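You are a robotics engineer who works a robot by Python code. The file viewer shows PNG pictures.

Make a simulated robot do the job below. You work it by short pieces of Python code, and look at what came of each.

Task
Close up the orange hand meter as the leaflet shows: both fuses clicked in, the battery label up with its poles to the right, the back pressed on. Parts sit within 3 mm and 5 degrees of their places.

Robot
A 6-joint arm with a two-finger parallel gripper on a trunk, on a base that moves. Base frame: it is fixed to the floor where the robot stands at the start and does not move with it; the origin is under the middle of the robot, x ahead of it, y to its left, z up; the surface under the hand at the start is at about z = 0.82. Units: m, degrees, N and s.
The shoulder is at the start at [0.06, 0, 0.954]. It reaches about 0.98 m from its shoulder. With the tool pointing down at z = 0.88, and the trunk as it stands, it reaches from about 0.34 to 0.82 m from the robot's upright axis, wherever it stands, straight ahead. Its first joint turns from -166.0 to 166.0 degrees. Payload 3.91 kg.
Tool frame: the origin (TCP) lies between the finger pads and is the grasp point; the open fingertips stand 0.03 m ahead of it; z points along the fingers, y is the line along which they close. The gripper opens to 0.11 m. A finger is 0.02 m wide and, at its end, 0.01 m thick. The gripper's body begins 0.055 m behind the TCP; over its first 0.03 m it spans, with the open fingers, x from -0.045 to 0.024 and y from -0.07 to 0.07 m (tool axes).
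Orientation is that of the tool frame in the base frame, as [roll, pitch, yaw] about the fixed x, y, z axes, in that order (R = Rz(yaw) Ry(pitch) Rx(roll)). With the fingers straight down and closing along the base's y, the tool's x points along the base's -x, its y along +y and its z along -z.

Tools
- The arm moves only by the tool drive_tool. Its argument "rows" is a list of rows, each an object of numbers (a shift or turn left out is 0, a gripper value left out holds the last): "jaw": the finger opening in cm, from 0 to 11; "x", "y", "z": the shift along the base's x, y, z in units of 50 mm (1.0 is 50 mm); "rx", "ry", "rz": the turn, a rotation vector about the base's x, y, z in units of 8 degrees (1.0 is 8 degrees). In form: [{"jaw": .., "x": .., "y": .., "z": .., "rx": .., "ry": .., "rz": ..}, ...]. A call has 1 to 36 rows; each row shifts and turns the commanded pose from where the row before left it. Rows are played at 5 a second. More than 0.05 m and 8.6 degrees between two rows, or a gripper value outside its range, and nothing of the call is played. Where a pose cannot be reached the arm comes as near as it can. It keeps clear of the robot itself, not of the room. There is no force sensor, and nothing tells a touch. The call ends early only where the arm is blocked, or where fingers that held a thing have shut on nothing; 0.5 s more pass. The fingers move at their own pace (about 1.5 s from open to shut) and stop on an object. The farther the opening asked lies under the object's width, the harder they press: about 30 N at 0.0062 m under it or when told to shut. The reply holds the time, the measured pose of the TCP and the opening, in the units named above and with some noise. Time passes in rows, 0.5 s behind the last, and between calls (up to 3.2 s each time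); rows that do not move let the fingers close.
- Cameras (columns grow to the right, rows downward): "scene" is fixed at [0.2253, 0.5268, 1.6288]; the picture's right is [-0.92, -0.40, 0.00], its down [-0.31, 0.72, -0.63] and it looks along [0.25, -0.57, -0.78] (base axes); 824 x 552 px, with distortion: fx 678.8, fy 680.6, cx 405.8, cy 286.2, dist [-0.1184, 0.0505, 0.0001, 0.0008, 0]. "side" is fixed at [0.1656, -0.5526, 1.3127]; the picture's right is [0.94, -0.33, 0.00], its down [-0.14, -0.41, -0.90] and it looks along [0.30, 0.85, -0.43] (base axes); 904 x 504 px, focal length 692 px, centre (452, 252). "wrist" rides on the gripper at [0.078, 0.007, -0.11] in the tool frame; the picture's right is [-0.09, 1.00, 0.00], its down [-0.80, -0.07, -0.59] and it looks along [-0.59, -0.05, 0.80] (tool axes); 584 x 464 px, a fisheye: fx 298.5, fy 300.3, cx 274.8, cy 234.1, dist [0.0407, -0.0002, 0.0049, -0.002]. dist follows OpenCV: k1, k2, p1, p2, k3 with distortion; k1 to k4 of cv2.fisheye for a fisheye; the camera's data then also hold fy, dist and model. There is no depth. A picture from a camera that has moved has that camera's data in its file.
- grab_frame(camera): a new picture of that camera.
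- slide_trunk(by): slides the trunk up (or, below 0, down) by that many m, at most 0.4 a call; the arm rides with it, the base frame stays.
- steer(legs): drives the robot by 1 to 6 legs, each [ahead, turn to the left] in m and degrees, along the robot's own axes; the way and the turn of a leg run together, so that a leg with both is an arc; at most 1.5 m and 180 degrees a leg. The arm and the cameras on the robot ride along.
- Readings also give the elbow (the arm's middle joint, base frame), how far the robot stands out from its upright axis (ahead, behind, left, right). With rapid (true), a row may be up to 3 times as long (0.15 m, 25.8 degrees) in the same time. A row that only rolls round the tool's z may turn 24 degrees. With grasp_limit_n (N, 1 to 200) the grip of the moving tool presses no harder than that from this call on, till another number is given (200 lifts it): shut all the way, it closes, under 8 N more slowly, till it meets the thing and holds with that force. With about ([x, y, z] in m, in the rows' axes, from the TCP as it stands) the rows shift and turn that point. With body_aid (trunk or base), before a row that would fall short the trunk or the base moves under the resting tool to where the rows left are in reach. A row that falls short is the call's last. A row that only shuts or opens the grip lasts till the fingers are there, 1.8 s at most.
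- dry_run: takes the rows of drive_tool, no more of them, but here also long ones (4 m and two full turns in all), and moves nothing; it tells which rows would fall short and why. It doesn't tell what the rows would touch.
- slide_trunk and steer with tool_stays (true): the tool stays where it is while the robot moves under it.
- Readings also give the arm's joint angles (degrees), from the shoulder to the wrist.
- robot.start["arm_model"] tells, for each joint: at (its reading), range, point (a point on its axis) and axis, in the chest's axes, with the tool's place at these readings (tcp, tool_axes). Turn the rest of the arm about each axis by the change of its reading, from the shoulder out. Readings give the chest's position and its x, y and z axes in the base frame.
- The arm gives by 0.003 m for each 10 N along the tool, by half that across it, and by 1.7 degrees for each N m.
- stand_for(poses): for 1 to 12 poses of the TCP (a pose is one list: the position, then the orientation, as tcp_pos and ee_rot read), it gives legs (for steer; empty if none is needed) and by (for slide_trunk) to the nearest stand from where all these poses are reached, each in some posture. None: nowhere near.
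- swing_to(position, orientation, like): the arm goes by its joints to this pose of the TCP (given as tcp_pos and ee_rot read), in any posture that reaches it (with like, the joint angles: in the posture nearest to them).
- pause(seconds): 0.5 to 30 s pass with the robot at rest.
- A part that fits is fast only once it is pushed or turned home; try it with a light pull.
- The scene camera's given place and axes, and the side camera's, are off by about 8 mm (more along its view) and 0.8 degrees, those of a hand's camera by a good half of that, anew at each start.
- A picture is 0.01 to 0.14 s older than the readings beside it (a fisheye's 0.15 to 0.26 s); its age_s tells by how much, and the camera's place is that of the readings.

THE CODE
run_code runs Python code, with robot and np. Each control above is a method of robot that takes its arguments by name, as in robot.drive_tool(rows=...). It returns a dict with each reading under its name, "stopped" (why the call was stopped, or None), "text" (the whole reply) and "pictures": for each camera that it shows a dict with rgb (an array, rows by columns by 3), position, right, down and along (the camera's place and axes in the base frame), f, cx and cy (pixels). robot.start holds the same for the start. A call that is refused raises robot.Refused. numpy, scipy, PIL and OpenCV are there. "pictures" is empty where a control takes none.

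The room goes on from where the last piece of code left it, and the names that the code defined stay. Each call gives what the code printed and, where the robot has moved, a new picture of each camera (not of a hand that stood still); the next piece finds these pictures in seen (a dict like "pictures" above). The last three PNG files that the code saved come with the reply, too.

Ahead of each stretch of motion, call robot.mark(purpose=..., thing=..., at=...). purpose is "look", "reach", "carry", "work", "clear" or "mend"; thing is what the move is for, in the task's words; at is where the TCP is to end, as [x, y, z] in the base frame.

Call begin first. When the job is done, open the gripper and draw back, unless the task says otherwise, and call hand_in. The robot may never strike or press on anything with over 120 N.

Request:
begin()

```text
The code runs in /workdir/runs/start0.
t: 0.0
tcp_pos: [0.455, -0.0406, 1.1601]
ee_rot: [180.0, -0.1, 180.0]
opening: 0.1099
joint angles: [5.7, -1.9, 0.0, 96.2, 0.0, 85.7, -5.7]
elbow: [0.0834, -0.0007, 1.3548]
trunk travel left (down, up): [-0.379, 0.231]
robot x, y, heading: [0.003, 0.0023, -0.1]
stands out: [0.499, 0.26, 0.263, 0.263]
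chest position: [-0.0007, -0.0003, 0.9547]
chest axes: [[1.0, 0.0, -0.0001], [0.0, 1.0, 0.0], [0.0001, 0.0, 1.0]]
at 0 s; pictures: scene, wrist, side
```

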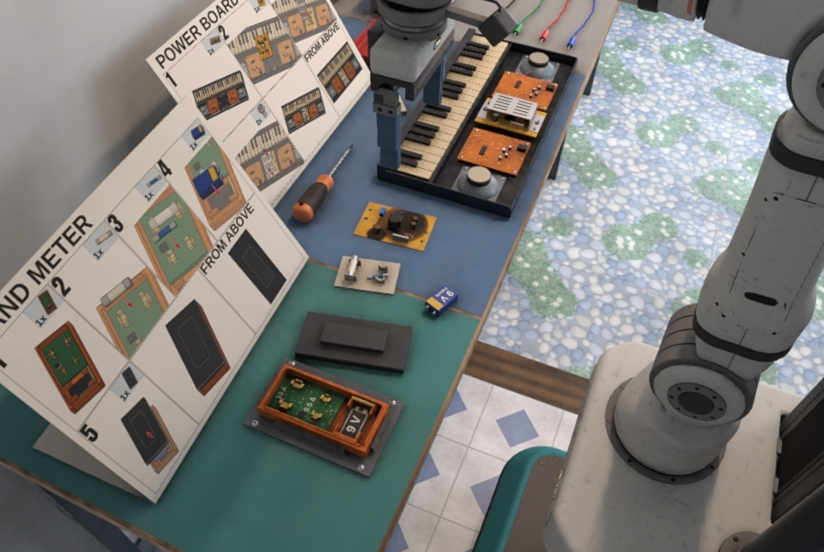

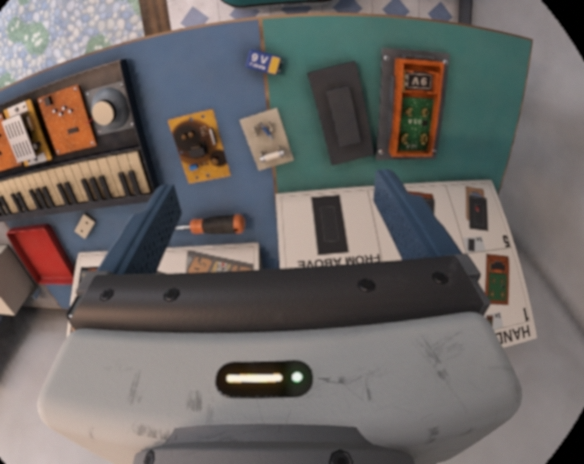

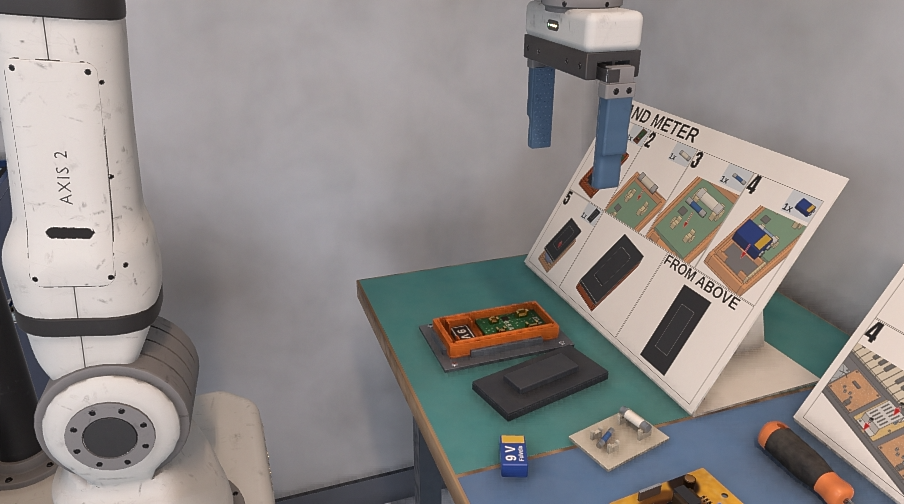

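```python
from PIL import Image
import cv2
print(robot.start.keys())
for k,v in robot.start.items():
    if k not in('pictures',): print(k,v)
P=robot.start['pictures']
for c in P:
    print(c,{k:v for k,v in P[c].items() if k!='rgb'})
def crop(im,box,s,name):
    x0,y0,x1,y1=box
    a=im[y0:y1,x0:x1]
    a=cv2.resize(a,None,fx=s,fy=s,interpolation=cv2.INTER_CUBIC)
    Image.fromarray(a).save(name)
crop(P['scene']['rgb'],(0,90,320,510),3,'a.png')
crop(P['side']['rgb'],(510,90,860,420),3.5,'b.png')
crop(P['scene']['rgb'],(230,240,480,490),5,'c.png')
```

```text
dict_keys(['stopped', 'text', 't', 'tcp_pos', 'ee_rot', 'opening', 'joint angles', 'elbow', 'trunk travel left (down, up)', 'robot x, y, heading', 'stands out', 'chest position', 'chest axes', 'pictures', 'arm_model'])
stopped None
text t: 0.0
tcp_pos: [0.455, -0.0406, 1.1601]
ee_rot: [180.0, -0.1, 180.0]
opening: 0.1099
joint angles: [5.7, -1.9, 0.0, 96.2, 0.0, 85.7, -5.7]
elbow: [0.0834, -0.0007, 1.3548]
trunk travel left (down, up): [-0.379, 0.231]
robot x, y, heading: [0.003, 0.0023, -0.1]
stands out: [0.499, 0.26, 0.263, 0.263]
chest position: [-0.0007, -0.0003, 0.9547]
chest axes: [[1.0, 0.0, -0.0001], [0.0, 1.0, 0.0], [0.0001, 0.0, 1.0]]
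t 0.0
tcp_pos [0.455, -0.0406, 1.1601]
ee_rot [180.0, -0.1, 180.0]
opening 0.1099
joint angles [5.7, -1.9, 0.0, 96.2, 0.0, 85.7, -5.7]
elbow [0.0834, -0.0007, 1.3548]
trunk travel left (down, up) [-0.379, 0.231]
robot x, y, heading [0.003, 0.0023, -0.1]
stands out [0.499, 0.26, 0.263, 0.263]
chest position [-0.0007, -0.0003, 0.9547]
chest axes [[1.0, 0.0, -0.0001], [0.0, 1.0, 0.0], [0.0001, 0.0, 1.0]]
arm_model {'at': [5.72, -1.9, 0.0, 96.19, -0.01, 85.71, -5.7], 'range': [[-164.0, 164.0], [-84.0, 118.0], [0.0, 0.0], [2.0, 147.0], [-164.0, 164.0], [-115.0, 115.0], [-172.0, 172.0]], 'point': [[0.06, 0.0, -0.1598], [0.0599, 0.0, 0.0002], [0.056, 0.0004, 0.1201], [0.0843, -0.0025, 0.4012], [0.2046, -0.0145, 0.43], [0.4542, -0.0395, 0.4113], [0.4542, -0.0395, 0.3413]], 'axis': [[0.0001, 0.0, -1.0], [0.0996, 0.995, 0.0], [0.0, 0.0, 0.0], [0.0996, 0.995, 0.0], [0.9923, -0.0993, -0.0746], [0.0996, 0.995, -0.0001], [0.0001, -0.0001, -1.0]], 'slides': [False, False, False, False, False, False, False], 'tcp': [0.4543, -0.0395, 0.2063], 'tool_axes': [[-1.0, 0.0002, -0.0001], [0.0002, 1.0, -0.0001], [0.0001, -0.0001, -1.0]]}
scene {'position': array([0.2253, 0.5268, 1.6288]), 'right': array([-0.9185, -0.3954,  0.    ]), 'down': array([-0.3086,  0.7168, -0.6253]), 'along': array([ 0.2473, -0.5744, -0.7804]), 'f': 678.8, 'cx': 405.8, 'cy': 286.2, 'fy': 680.6, 'dist': array([-1.184e-01,  5.050e-02,  1.000e-04,  8.000e-04,  0.000e+00]), 'model': 'radial', 'age_s': 0.078}
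wrist {'position': array([ 0.3765, -0.0326,  1.2711]), 'right': array([8.720e-02, 9.962e-01, 7.000e-04]), 'down': array([ 0.8013, -0.0706,  0.5941]), 'along': array([ 0.5918, -0.0513, -0.8044]), 'f': 298.5, 'cx': 274.8, 'cy': 234.1, 'fy': 300.3, 'dist': array([ 0.0407, -0.0002,  0.0049, -0.002 ]), 'model': 'fisheye', 'age_s': 0.236}
side {'position': array([ 0.1656, -0.5526,  1.3127]), 'right': array([ 0.9427, -0.3338,  0.    ]), 'down': array([-0.1436, -0.4056, -0.9027]), 'along': array([ 0.3013,  0.8509, -0.4303]), 'f': 692.4, 'cx': 452.0, 'cy': 252.0, 'age_s': 0.074}
at 0 s; pictures: a.png, b.png, c.png
```

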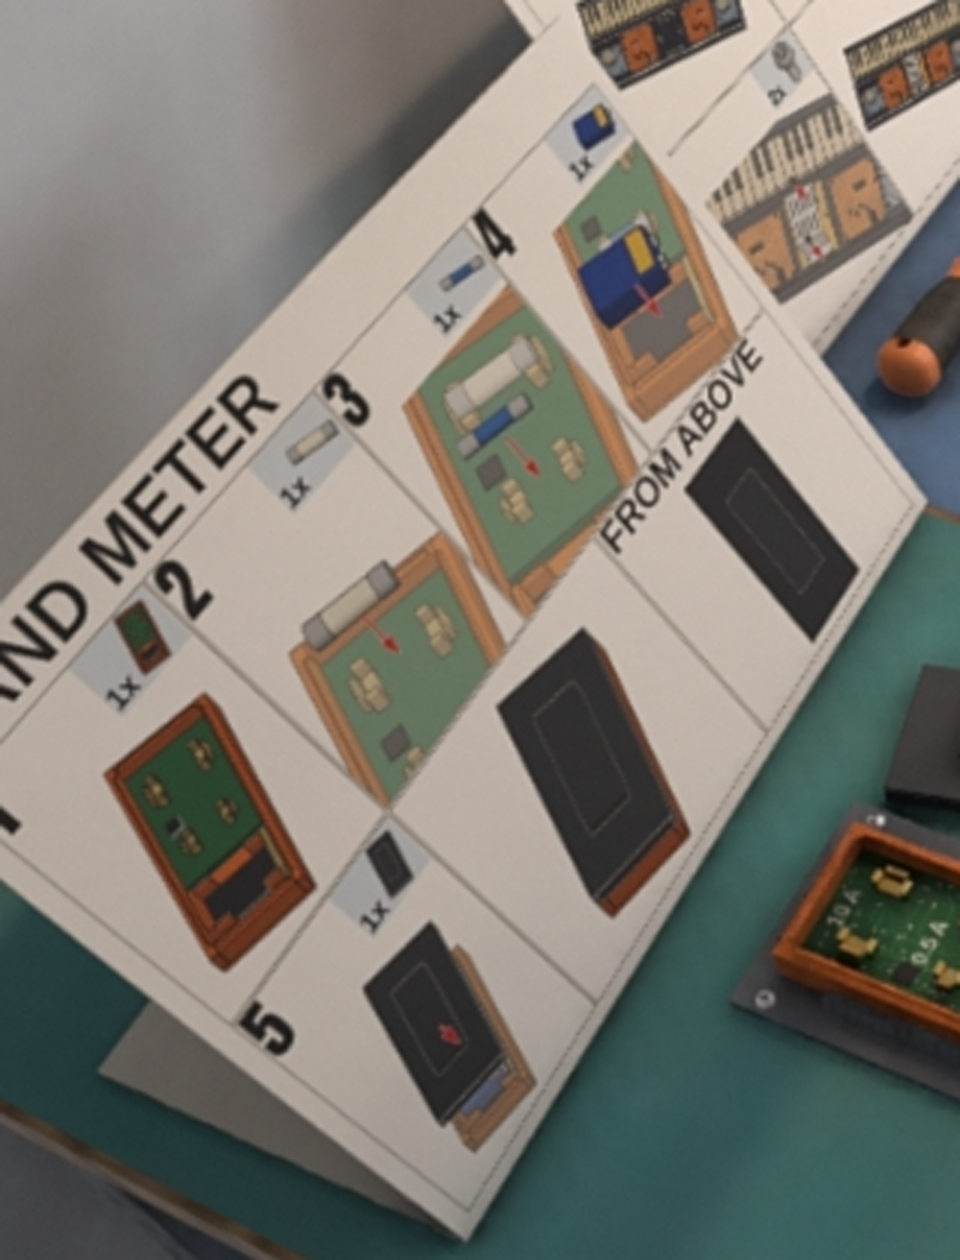

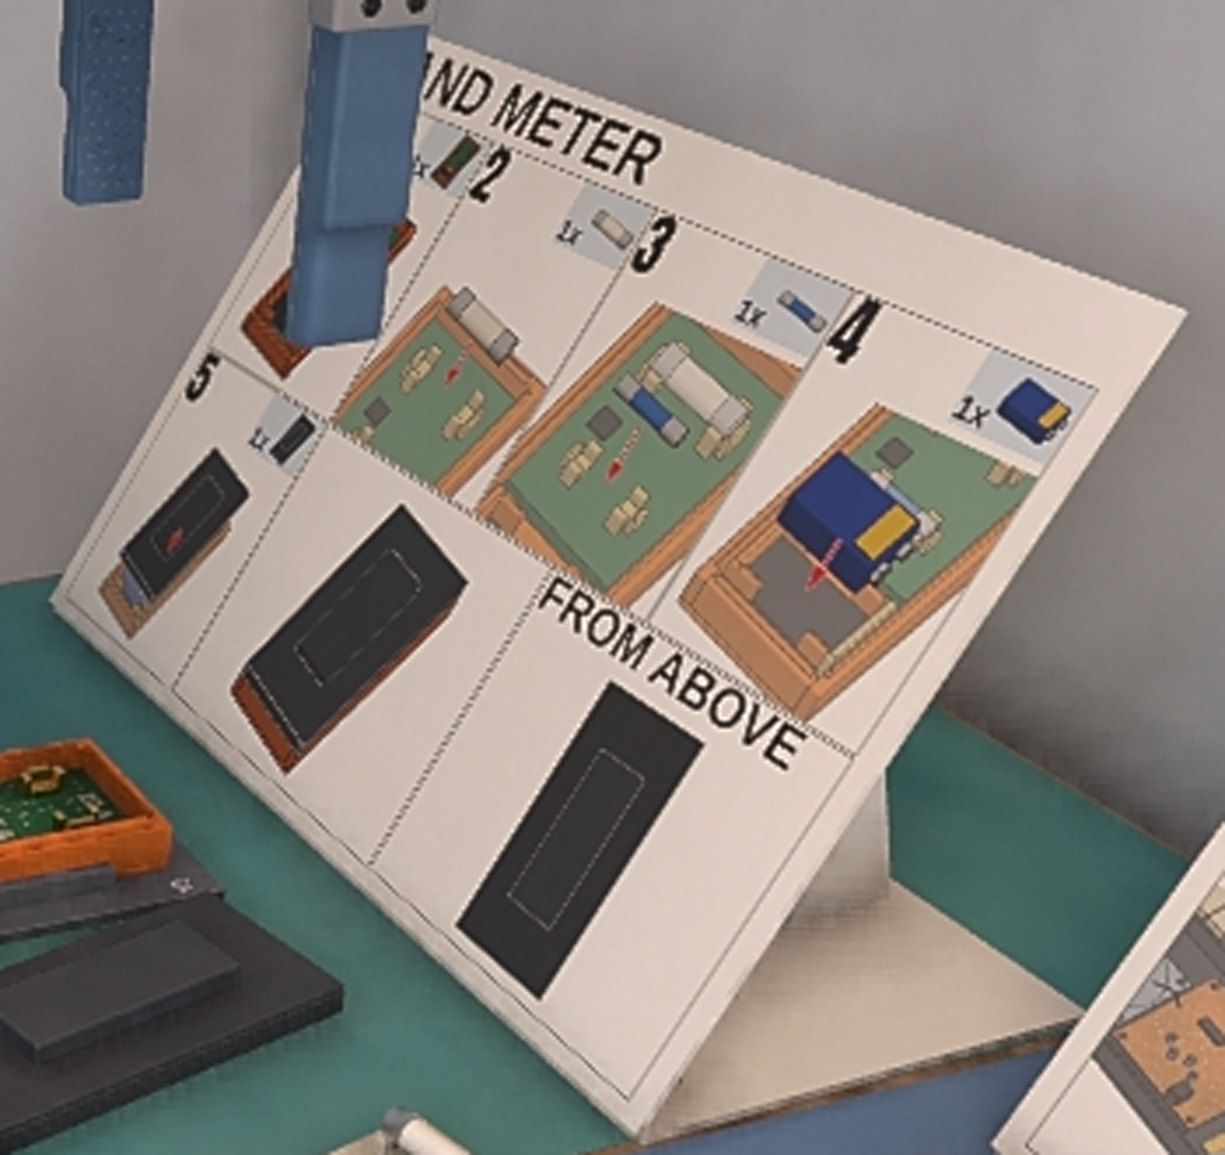

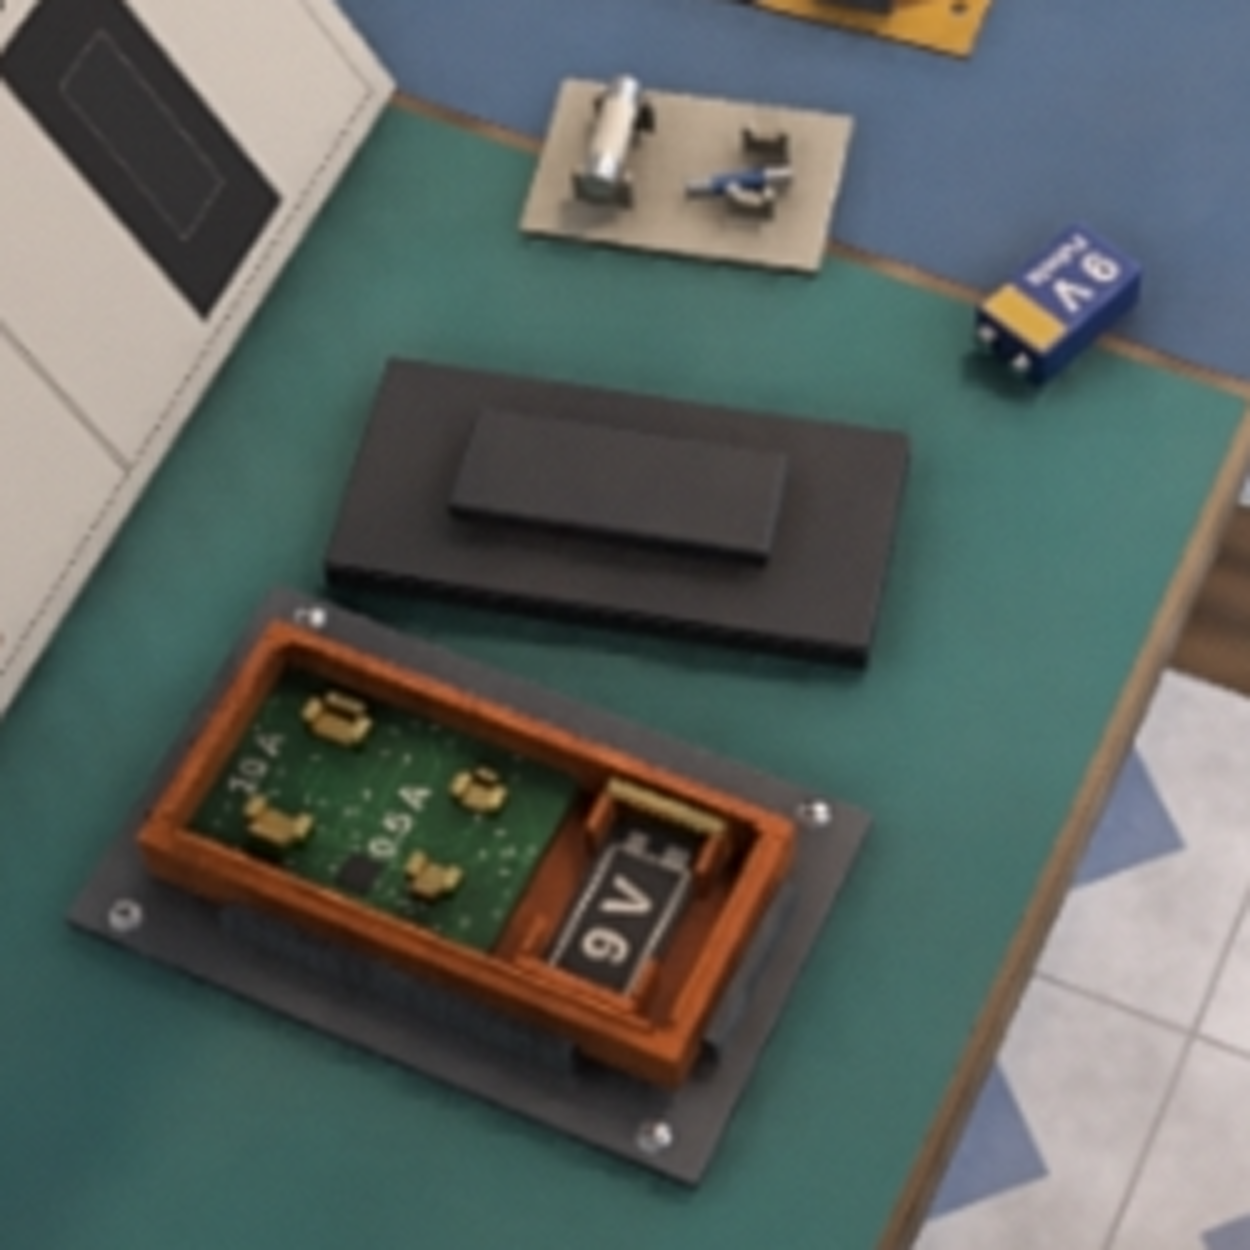

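```python
def avg(cam,n=8):
    L=[];
    for i in range(n):
        r=robot.grab_frame(camera=cam)
        p=r['pictures'][cam]
        L.append(p['rgb'].astype(np.float32))
    p=dict(p); p['rgb']=np.clip(np.mean(L,0),0,255).astype(np.uint8); p['raw']=L; p['r']={k:v for k,v in r.items() if k!='pictures'}
    return p
S0={c:avg(c) for c in ('scene','side','wrist')}
print(S0['side']['r'])
def crop(im,box,s,name=None,gamma=1.0):
    x0,y0,x1,y1=box
    a=im[y0:y1,x0:x1]
    a=cv2.resize(a,None,fx=s,fy=s,interpolation=cv2.INTER_CUBIC)
    if gamma!=1: a=(255*(a/255.)**gamma).astype(np.uint8)
    if name: Image.fromarray(a).save(name)
    return a
crop(S0['side']['rgb'],(480,390,680,490),7,'a.png')
crop(S0['side']['rgb'],(410,285,620,425),7,'b.png')
crop(S0['scene']['rgb'],(325,245,465,325),10,'c.png')
```

```text
{'stopped': None, 'text': 'taken', 'taken': ''}
at 0 s; pictures: a.png, b.png, c.png
```

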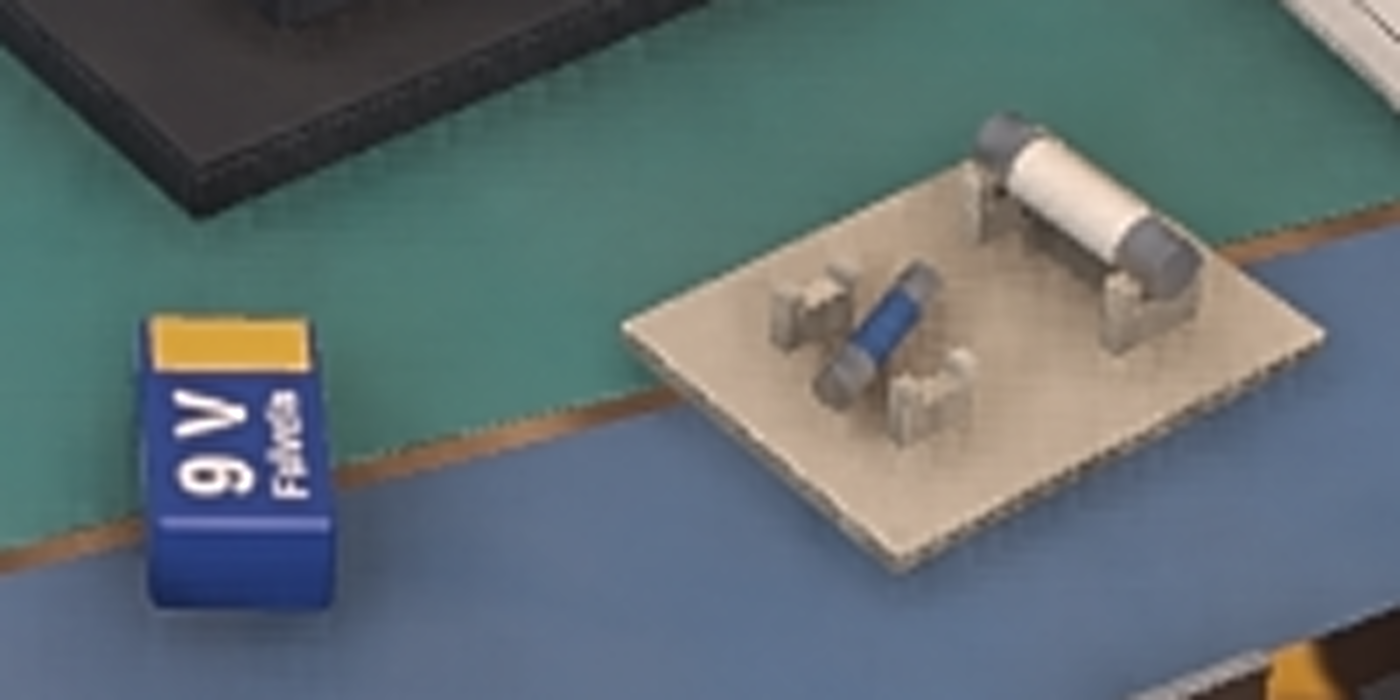

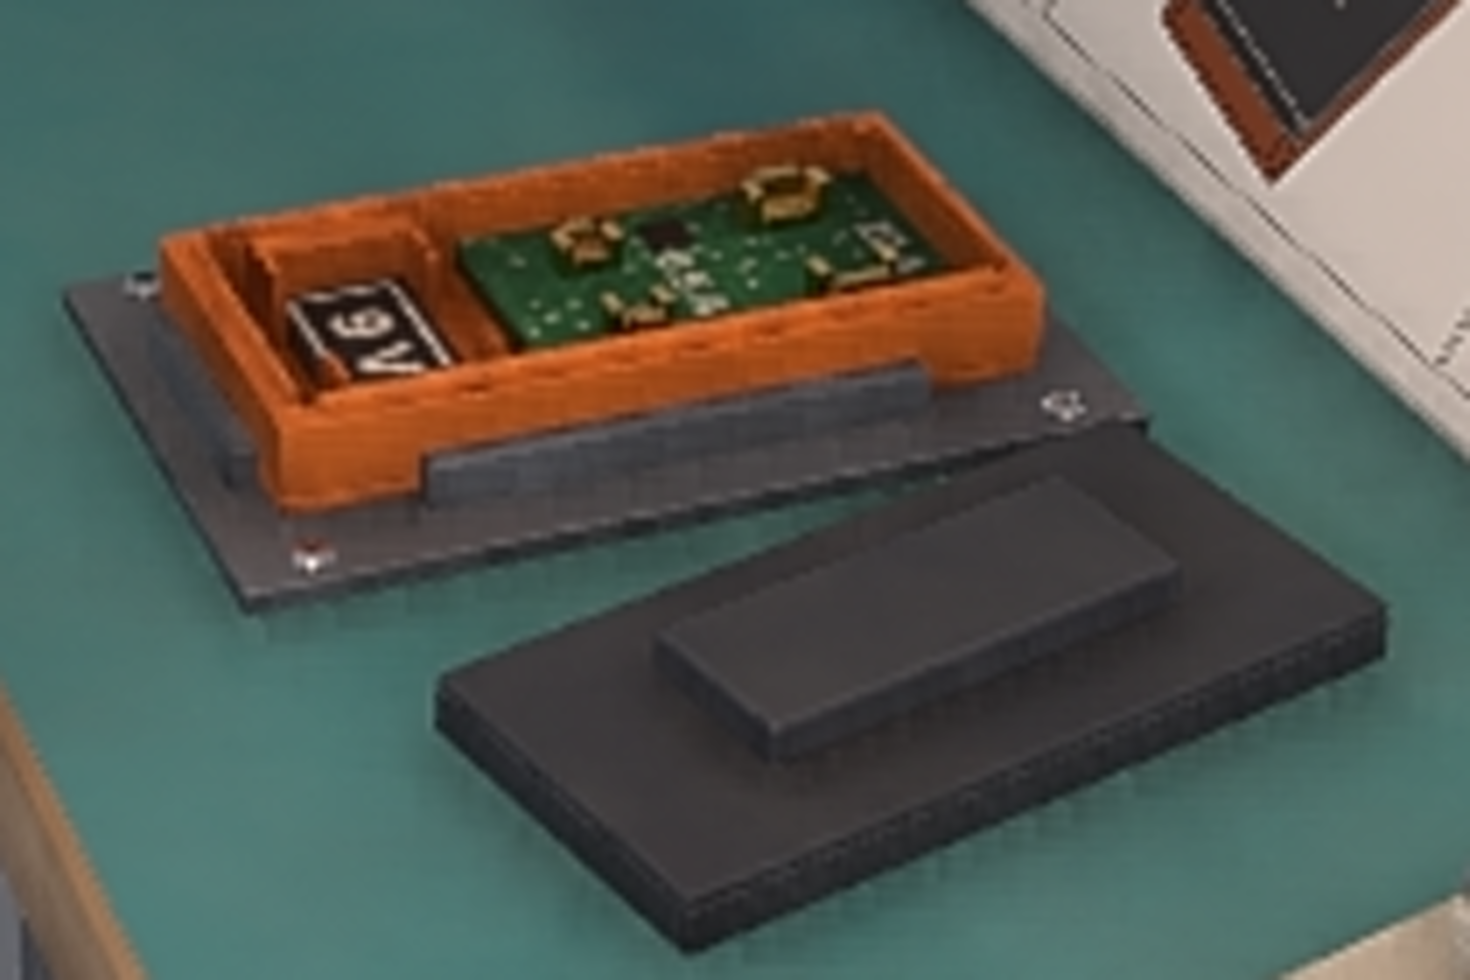

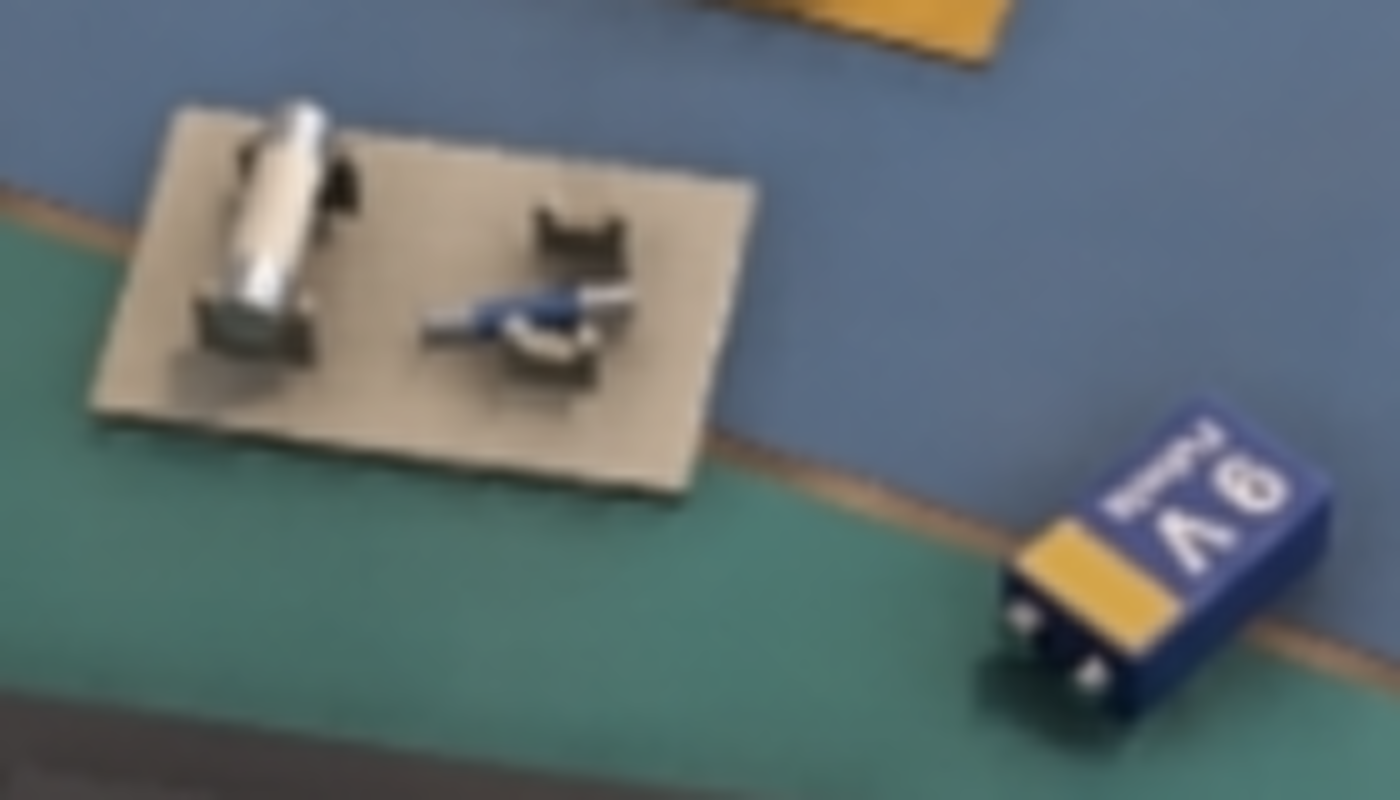

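```python
from scipy.spatial.transform import Rotation as Rot
from scipy.optimize import least_squares
def camR(p): 
    R=np.array([p['right'],p['down'],p['along']],float)
    u,s,vt=np.linalg.svd(R); return u@vt
def projc(p,Xc):
    Xc=np.atleast_2d(Xc)
    x=Xc[:,0]/Xc[:,2]; y=Xc[:,1]/Xc[:,2]
    m=p.get('model'); fy=p.get('fy',p['f'])
    if m=='fisheye':
        k=p['dist']; rr=np.hypot(Xc[:,0],Xc[:,1]); th=np.arctan2(rr,Xc[:,2])
        td=th*(1+k[0]*th**2+k[1]*th**4+k[2]*th**6+k[3]*th**8)
        x=td*Xc[:,0]/np.maximum(rr,1e-12); y=td*Xc[:,1]/np.maximum(rr,1e-12)
    elif m=='radial':
        k1,k2,p1,p2,k3=p['dist']; r2=x*x+y*y; f=1+k1*r2+k2*r2**2+k3*r2**3
        x,y=x*f+2*p1*x*y+p2*(r2+2*x*x), y*f+p1*(r2+2*y*y)+2*p2*x*y
    return np.c_[p['f']*x+p['cx'],fy*y+p['cy']]
def proj(p,X):
    return projc(p,(np.atleast_2d(X)-p['position'])@camR(p).T)
def ray(p,uv):
    uv=np.atleast_2d(np.array(uv,float)); fy=p.get('fy',p['f'])
    K=np.array([[p['f'],0,p['cx']],[0,fy,p['cy']],[0,0,1]])
    m=p.get('model')
    if m=='fisheye': n=cv2.fisheye.undistortPoints(uv[:,None],K,np.array(p['dist']))[:,0]
    elif m=='radial': n=cv2.undistortPointsIter(uv[:,None],K,np.array(p['dist']),None,None,(3,50,1e-9))[:,0]
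    else: n=(uv-[p['cx'],p['cy']])/p['f']
    d=np.c_[n,np.ones(len(n))]@camR(p)
    return d/np.linalg.norm(d,axis=1)[:,None]
def onz(p,uv,z):
    d=ray(p,uv); return p['position']+d*((z-p['position'][2])/d[:,2])[:,None]
def tri(obs):
    A=np.zeros((3,3));b=np.zeros(3)
    for p,uv in obs:
        d=ray(p,uv)[0]; M=np.eye(3)-np.outer(d,d); A+=M;b+=M@p['position']
    X=np.linalg.solve(A,b)
    return X,[np.round(proj(p,X)[0]-uv,1) for p,uv in obs]
def uc(box,s,pts): # crop coords -> pixel coords
    return (np.array(pts,float)+0.5)/s-0.5+np.array(box[:2])
np.set_printoptions(precision=4,suppress=True,linewidth=150)
crop(S0['wrist']['rgb'],(225,35,465,185),6,'a.png')
crop(S0['scene']['rgb'],(235,300,425,485),7,'b.png',0.7)
crop(S0['side']['rgb'],(505,0,665,200),6,'c.png')
```

```text
at 0 s; pictures: a.png, b.png, c.png
```

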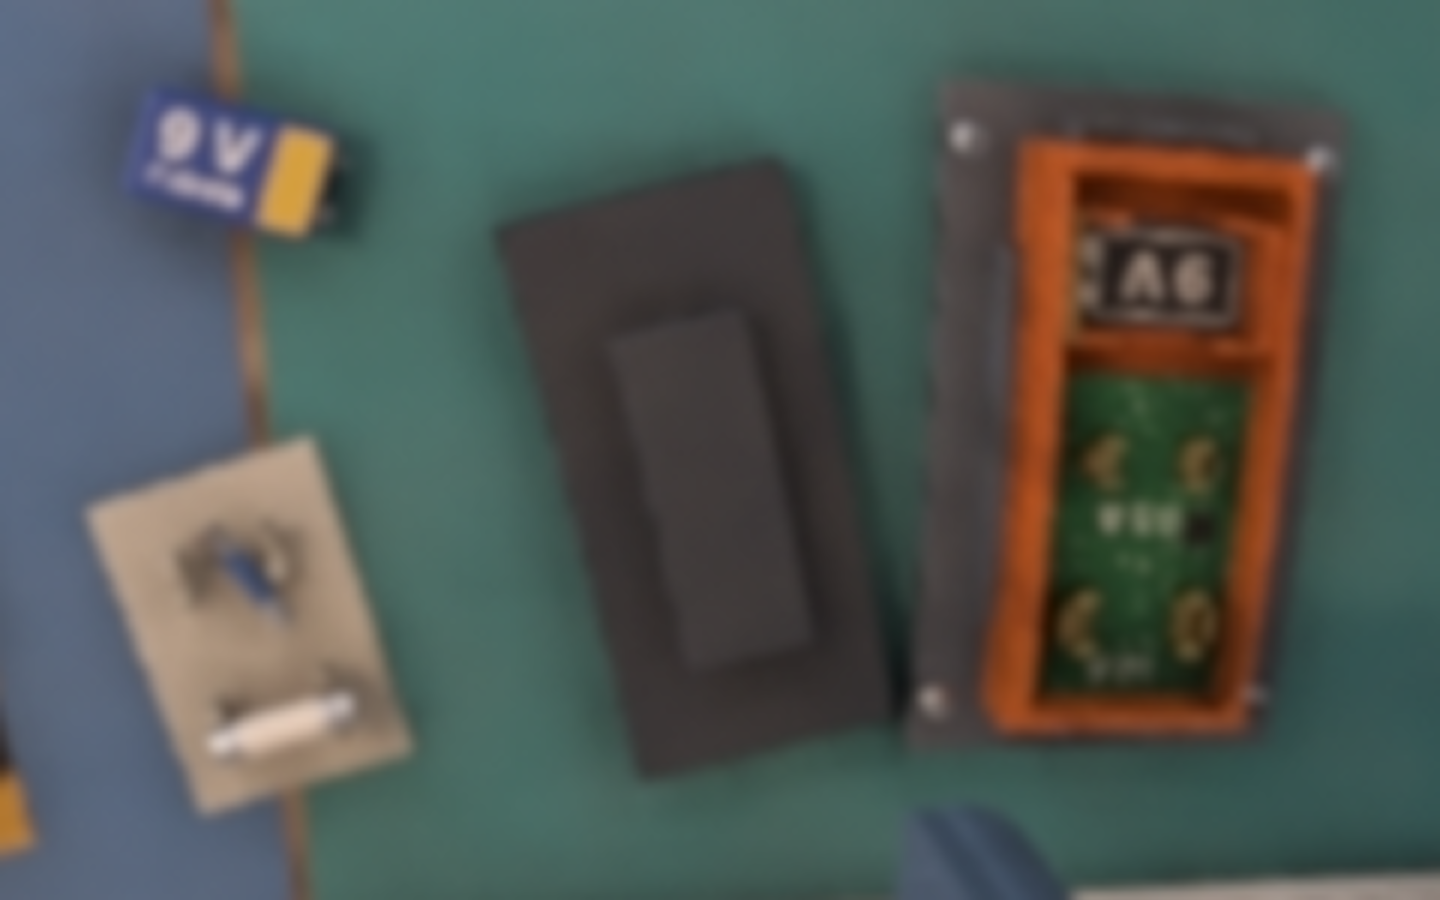

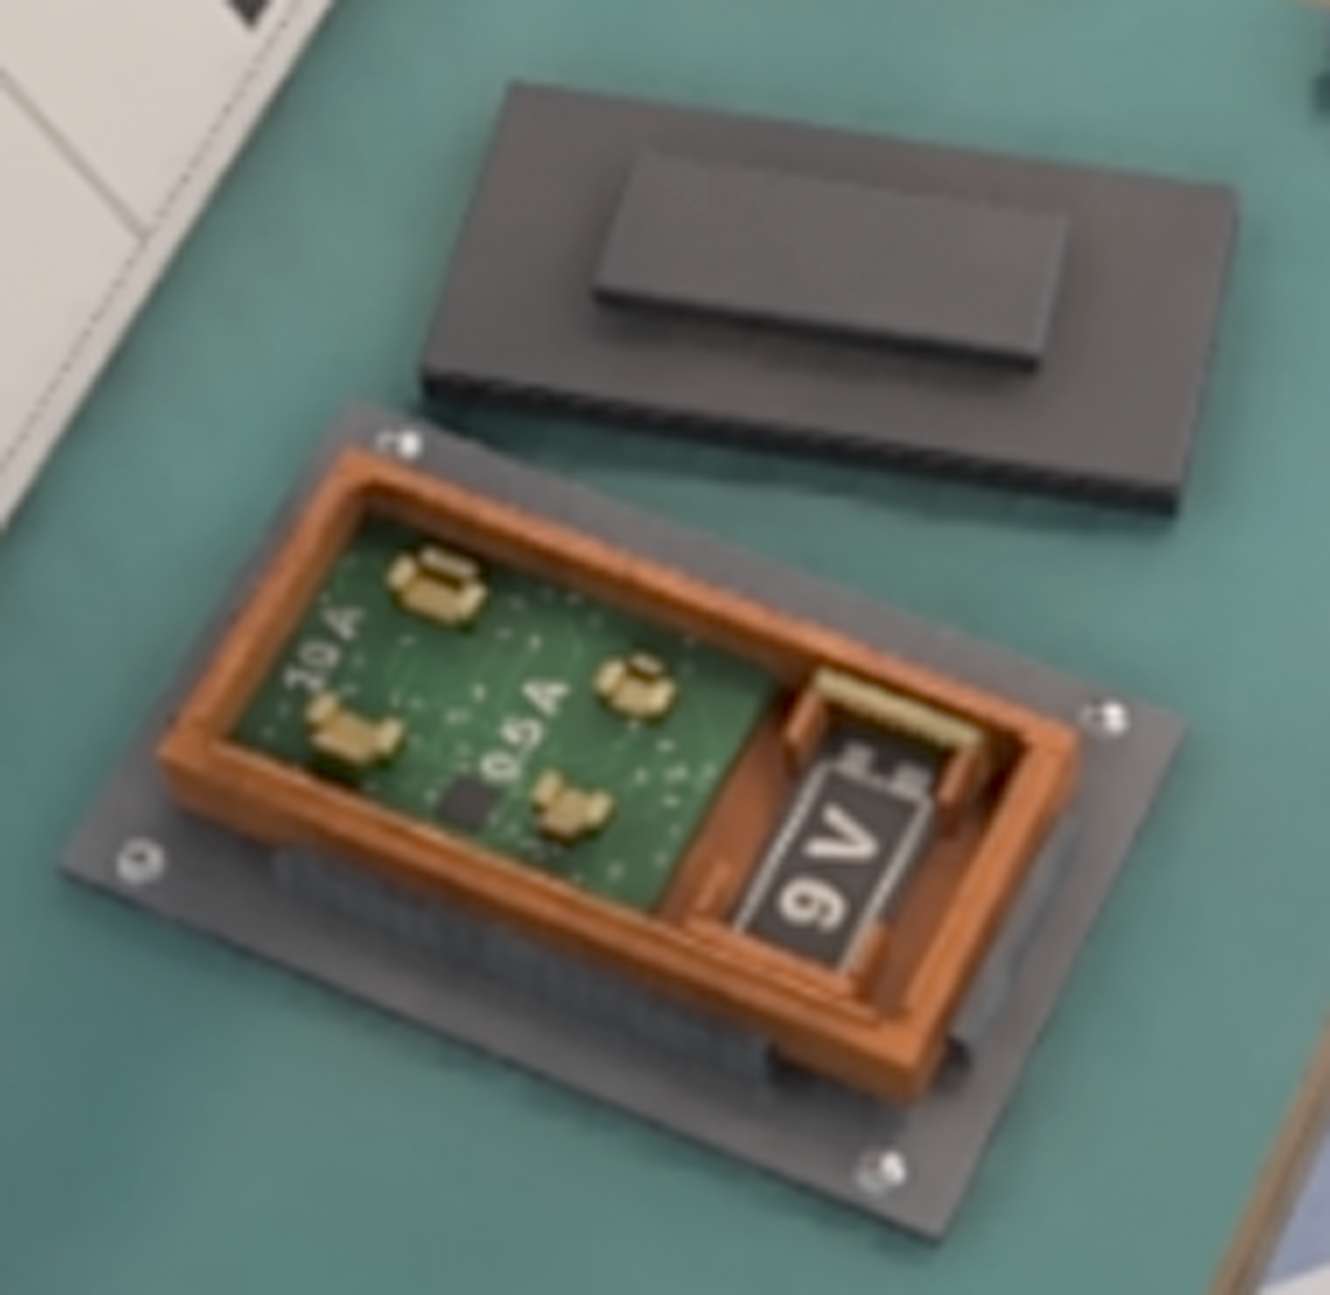

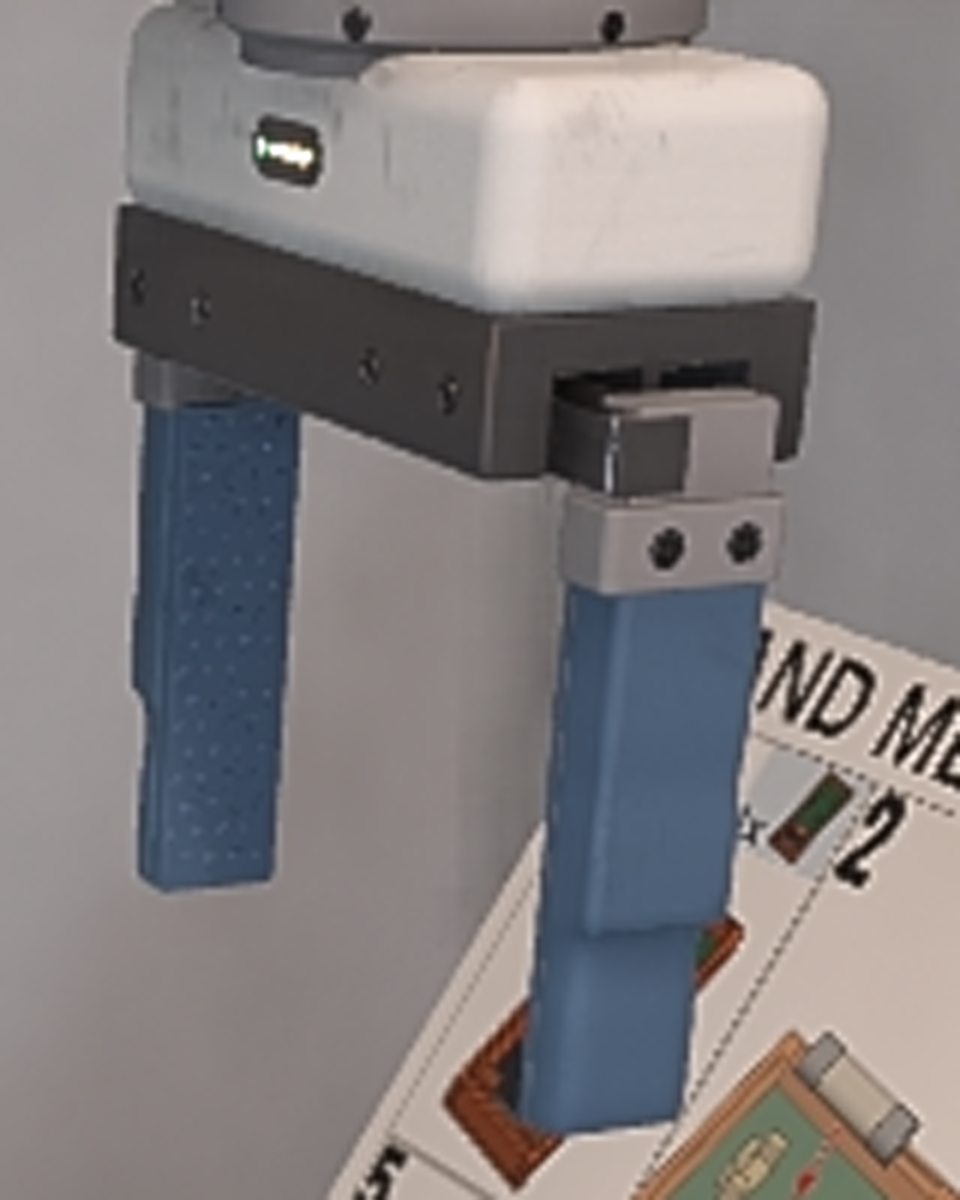

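```python
OBS=[] # (view, name, uv, sigma)
def add(view,box,s,d,sig=0.5):
    for k,v in d.items(): OBS.append((view,k,uc(box,s,v),sig))
scA=((235,300),7);scB=((325,245),10);sdA=((480,390),7);sdB=((410,285),7);wA=((225,35),6)
add('scene',*scB,dict(card_fr=(180,105),card_nr=(757,183),card_nl=(688,487),card_fl=(90,408),y_pf=(1017,563),y_pn=(1138,652),y_if=(1068,518),y_in=(1185,603)))
add('side',*sdA,dict(card_nl=(622,326),card_nr=(900,555),card_fr=(1325,330),y_pn=(152,318),y_pf=(308,318),y_if=(310,370),y_in=(153,370)))
add('w0',*wA,dict(card_nr=(85,512),card_nl=(310,435),card_fl=(415,748),card_fr=(203,815),y_pn=(335,138),y_pf=(303,238),y_in=(287,125),y_if=(255,225),
   bk_nr=(495,230),bk_fl=(893,718),bk_fr=(642,782),bs_nr=(607,345),bs_nl=(742,308),bs_fl=(812,640),bs_fr=(690,670),pl_nr=(945,80),pl_nl=(1348,108),pl_fr=(908,748),sc_nr=(967,137),sc_nl=(1322,158),sc_fr=(935,700)),0.7)
add('scene',*scA,dict(bk_fr=(512,82),bk_nr=(1240,187),bk_nl=(1180,487),bk_fl=(420,368),bs_fr=(642,148),bs_nr=(1068,212),bs_nl=(1040,355),bs_fl=(595,288),
   pl_fl=(58,865),pl_nl=(938,1238),pl_nr=(1190,718),pl_fr=(352,400),sc_fl=(140,862),sc_nl=(882,1170),sc_nr=(1105,717),sc_fr=(400,443),cs_fl=(160,752),cs_nl=(918,1068),cs_nr=(1078,735),cs_fr=(352,448)))
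add('side',*sdB,dict(bk_nl=(438,680),bk_nr=(692,905),bk_fr=(1388,605),bs_nl=(655,635),bs_nr=(772,728),bs_fr=(1182,565),bs_fl=(1058,475),pl_nl=(62,288),pl_nr=(245,598),pl_fr=(1152,412),
   sc_nl=(143,287),sc_nr=(313,553),sc_fr=(1062,405),cs_nl=(162,238),cs_nr=(282,425),cs_fr=(1045,282),cs_fl=(880,112)))
V={'scene':S0['scene'],'side':S0['side'],'w0':S0['wrist']}
names=sorted({o[1] for o in OBS})
for n in names:
    ob=[(V[o[0]],o[2]) for o in OBS if o[1]==n]
    if len(ob)>1: print(n,*tri(ob))
def Rt(e): return Rot.from_euler('xyz',e,degrees=True).as_matrix()
R0=Rt(robot.start['ee_rot']);t0=np.array(robot.start['tcp_pos'])
for p in (P['wrist'],S0['wrist']):
    print(R0.T@(p['position']-t0), camR(p)@R0)
tips=np.array([[x,y,0.03] for y in(-.065,-.055,.055,.065) for x in (-.01,.01)])
def overlay(p,box,s,pts,name=None,gamma=1,lines=(),col=(255,0,0)):
    a=crop(p['rgb'],box,s,None,gamma).copy()
    f=lambda X:(proj(p,X)-box[:2]+0.5)*s-0.5
    if len(pts):
        for u in f(np.array(pts)): cv2.circle(a,tuple(np.round(u).astype(int).tolist()),3,col,1,cv2.LINE_AA)
    for L in lines:
        L=np.array(L); LL=np.vstack([np.linspace(L[i],L[i+1],8) for i in range(len(L)-1)])
        cv2.polylines(a,[np.round(f(LL)*16).astype(np.int32)],False,(0,255,255),1,cv2.LINE_AA,4)
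    if name: Image.fromarray(a).save(name)
    return a
W=tips@R0.T+t0
overlay(V['scene'],(350,20,480,190),6,W,'a.png',0.7)
overlay(V['side'],(505,0,665,200),6,W,'b.png')
overlay(V['w0'],(80,150,500,310),3,W,'c.png',0.7)
```

```text
bk_fl [0.5653 0.1118 0.8316] [array([0.4, 5.2]), array([5.2, 3. ])]
bk_fr [0.5816 0.0414 0.8241] [array([-1.1,  3.8]), array([6. , 5.8]), array([ 3.7, -3.4])]
bk_nl [0.4189 0.073  0.8241] [array([3.9, 2.8]), array([ 5.2, -2. ])]
bk_nr [0.4323 0.0056 0.8264] [array([-2.3,  4. ]), array([5.2, 4.7]), array([ 2.5, -4.1])]
bs_fl [0.5389 0.0847 0.8331] [array([-1.3,  3.6]), array([5.8, 5.3]), array([ 3.2, -3.3])]
bs_fr [0.5453 0.0516 0.8344] [array([-1.5,  3.6]), array([5.6, 5.6]), array([ 3.3, -3.6])]
bs_nl [0.4513 0.0637 0.8342] [array([-2.1,  3.2]), array([5.1, 4.6]), array([ 2.8, -3.8])]
bs_nr [0.459  0.0312 0.8358] [array([-1.6,  3.2]), array([5.5, 4.8]), array([ 3.7, -3.8])]
card_fl [ 0.569  -0.0177  0.8294] [array([5.6, 3.2]), array([0.7, 6.1])]
card_fr [ 0.5847 -0.0796  0.8192] [array([5.9, 6.2]), array([ 4.7, -4. ]), array([-1.1,  4.1])]
card_nl [ 0.4819 -0.0425  0.8198] [array([5.5, 5.4]), array([ 3. , -4.3]), array([-2.1,  4.3])]
card_nr [ 0.4959 -0.1008  0.8205] [array([5.3, 5.4]), array([ 3.6, -4.3]), array([-1.8,  4.2])]
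cs_fl [0.568  0.2103 0.8342] [array([4.6, 4.1]), array([ 5.1, -2.7])]
cs_fr [0.5671 0.1378 0.8363] [array([4.3, 3.9]), array([ 5.4, -2.8])]
cs_nl [0.4128 0.2091 0.8341] [array([3.2, 2.2]), array([ 3.4, -1.3])]
cs_nr [0.4126 0.1372 0.8364] [array([3.5, 2.5]), array([ 4.3, -1.6])]
pl_fr [0.578  0.1192 0.8164] [array([-1. ,  3.5]), array([5.9, 5.4]), array([ 3.1, -2.9])]
pl_nl [0.3965 0.2315 0.8163] [array([-2.2,  2.9]), array([5.1, 3.8]), array([ 1.5, -3.1])]
pl_nr [0.3962 0.1181 0.8187] [array([-2.5,  2.8]), array([4.7, 4.1]), array([ 2.2, -3.7])]
sc_fr [0.5628 0.1253 0.8181] [array([-1.1,  3.3]), array([6.2, 5.6]), array([ 3.5, -3.3])]
sc_nl [0.4107 0.2242 0.8177] [array([-2.1,  3.2]), array([5.3, 3.9]), array([ 1.4, -3.1])]
sc_nr [0.4108 0.1245 0.8199] [array([-1.9,  3.3]), array([5. , 3.8]), array([ 1.8, -3.2])]
y_if [ 0.4252 -0.0505  0.8338] [array([4.7, 4.6]), array([ 3.1, -4.2]), array([-2.2,  3.5])]
y_in [ 0.4031 -0.042   0.834 ] [array([4.9, 5. ]), array([ 2.6, -4.8]), array([-3. ,  4.1])]
y_pf [ 0.4293 -0.0398  0.8337] [array([4.5, 4.5]), array([ 2.7, -4.1]), array([-2.3,  3.5])]
y_pn [ 0.407  -0.0314  0.8339] [array([4.5, 4.7]), array([ 2. , -4.5]), array([-3.,  4.])]
[ 0.0787  0.008  -0.1109] [[-0.0872  0.9962 -0.0008]
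 [-0.8003 -0.0706 -0.5955]
 [-0.5933 -0.0513  0.8034]]
[ 0.0787  0.008  -0.1109] [[-0.0872  0.9962 -0.0008]
 [-0.8003 -0.0706 -0.5955]
 [-0.5933 -0.0513  0.8034]]
at 0 s; pictures: a.png, b.png, c.png
```

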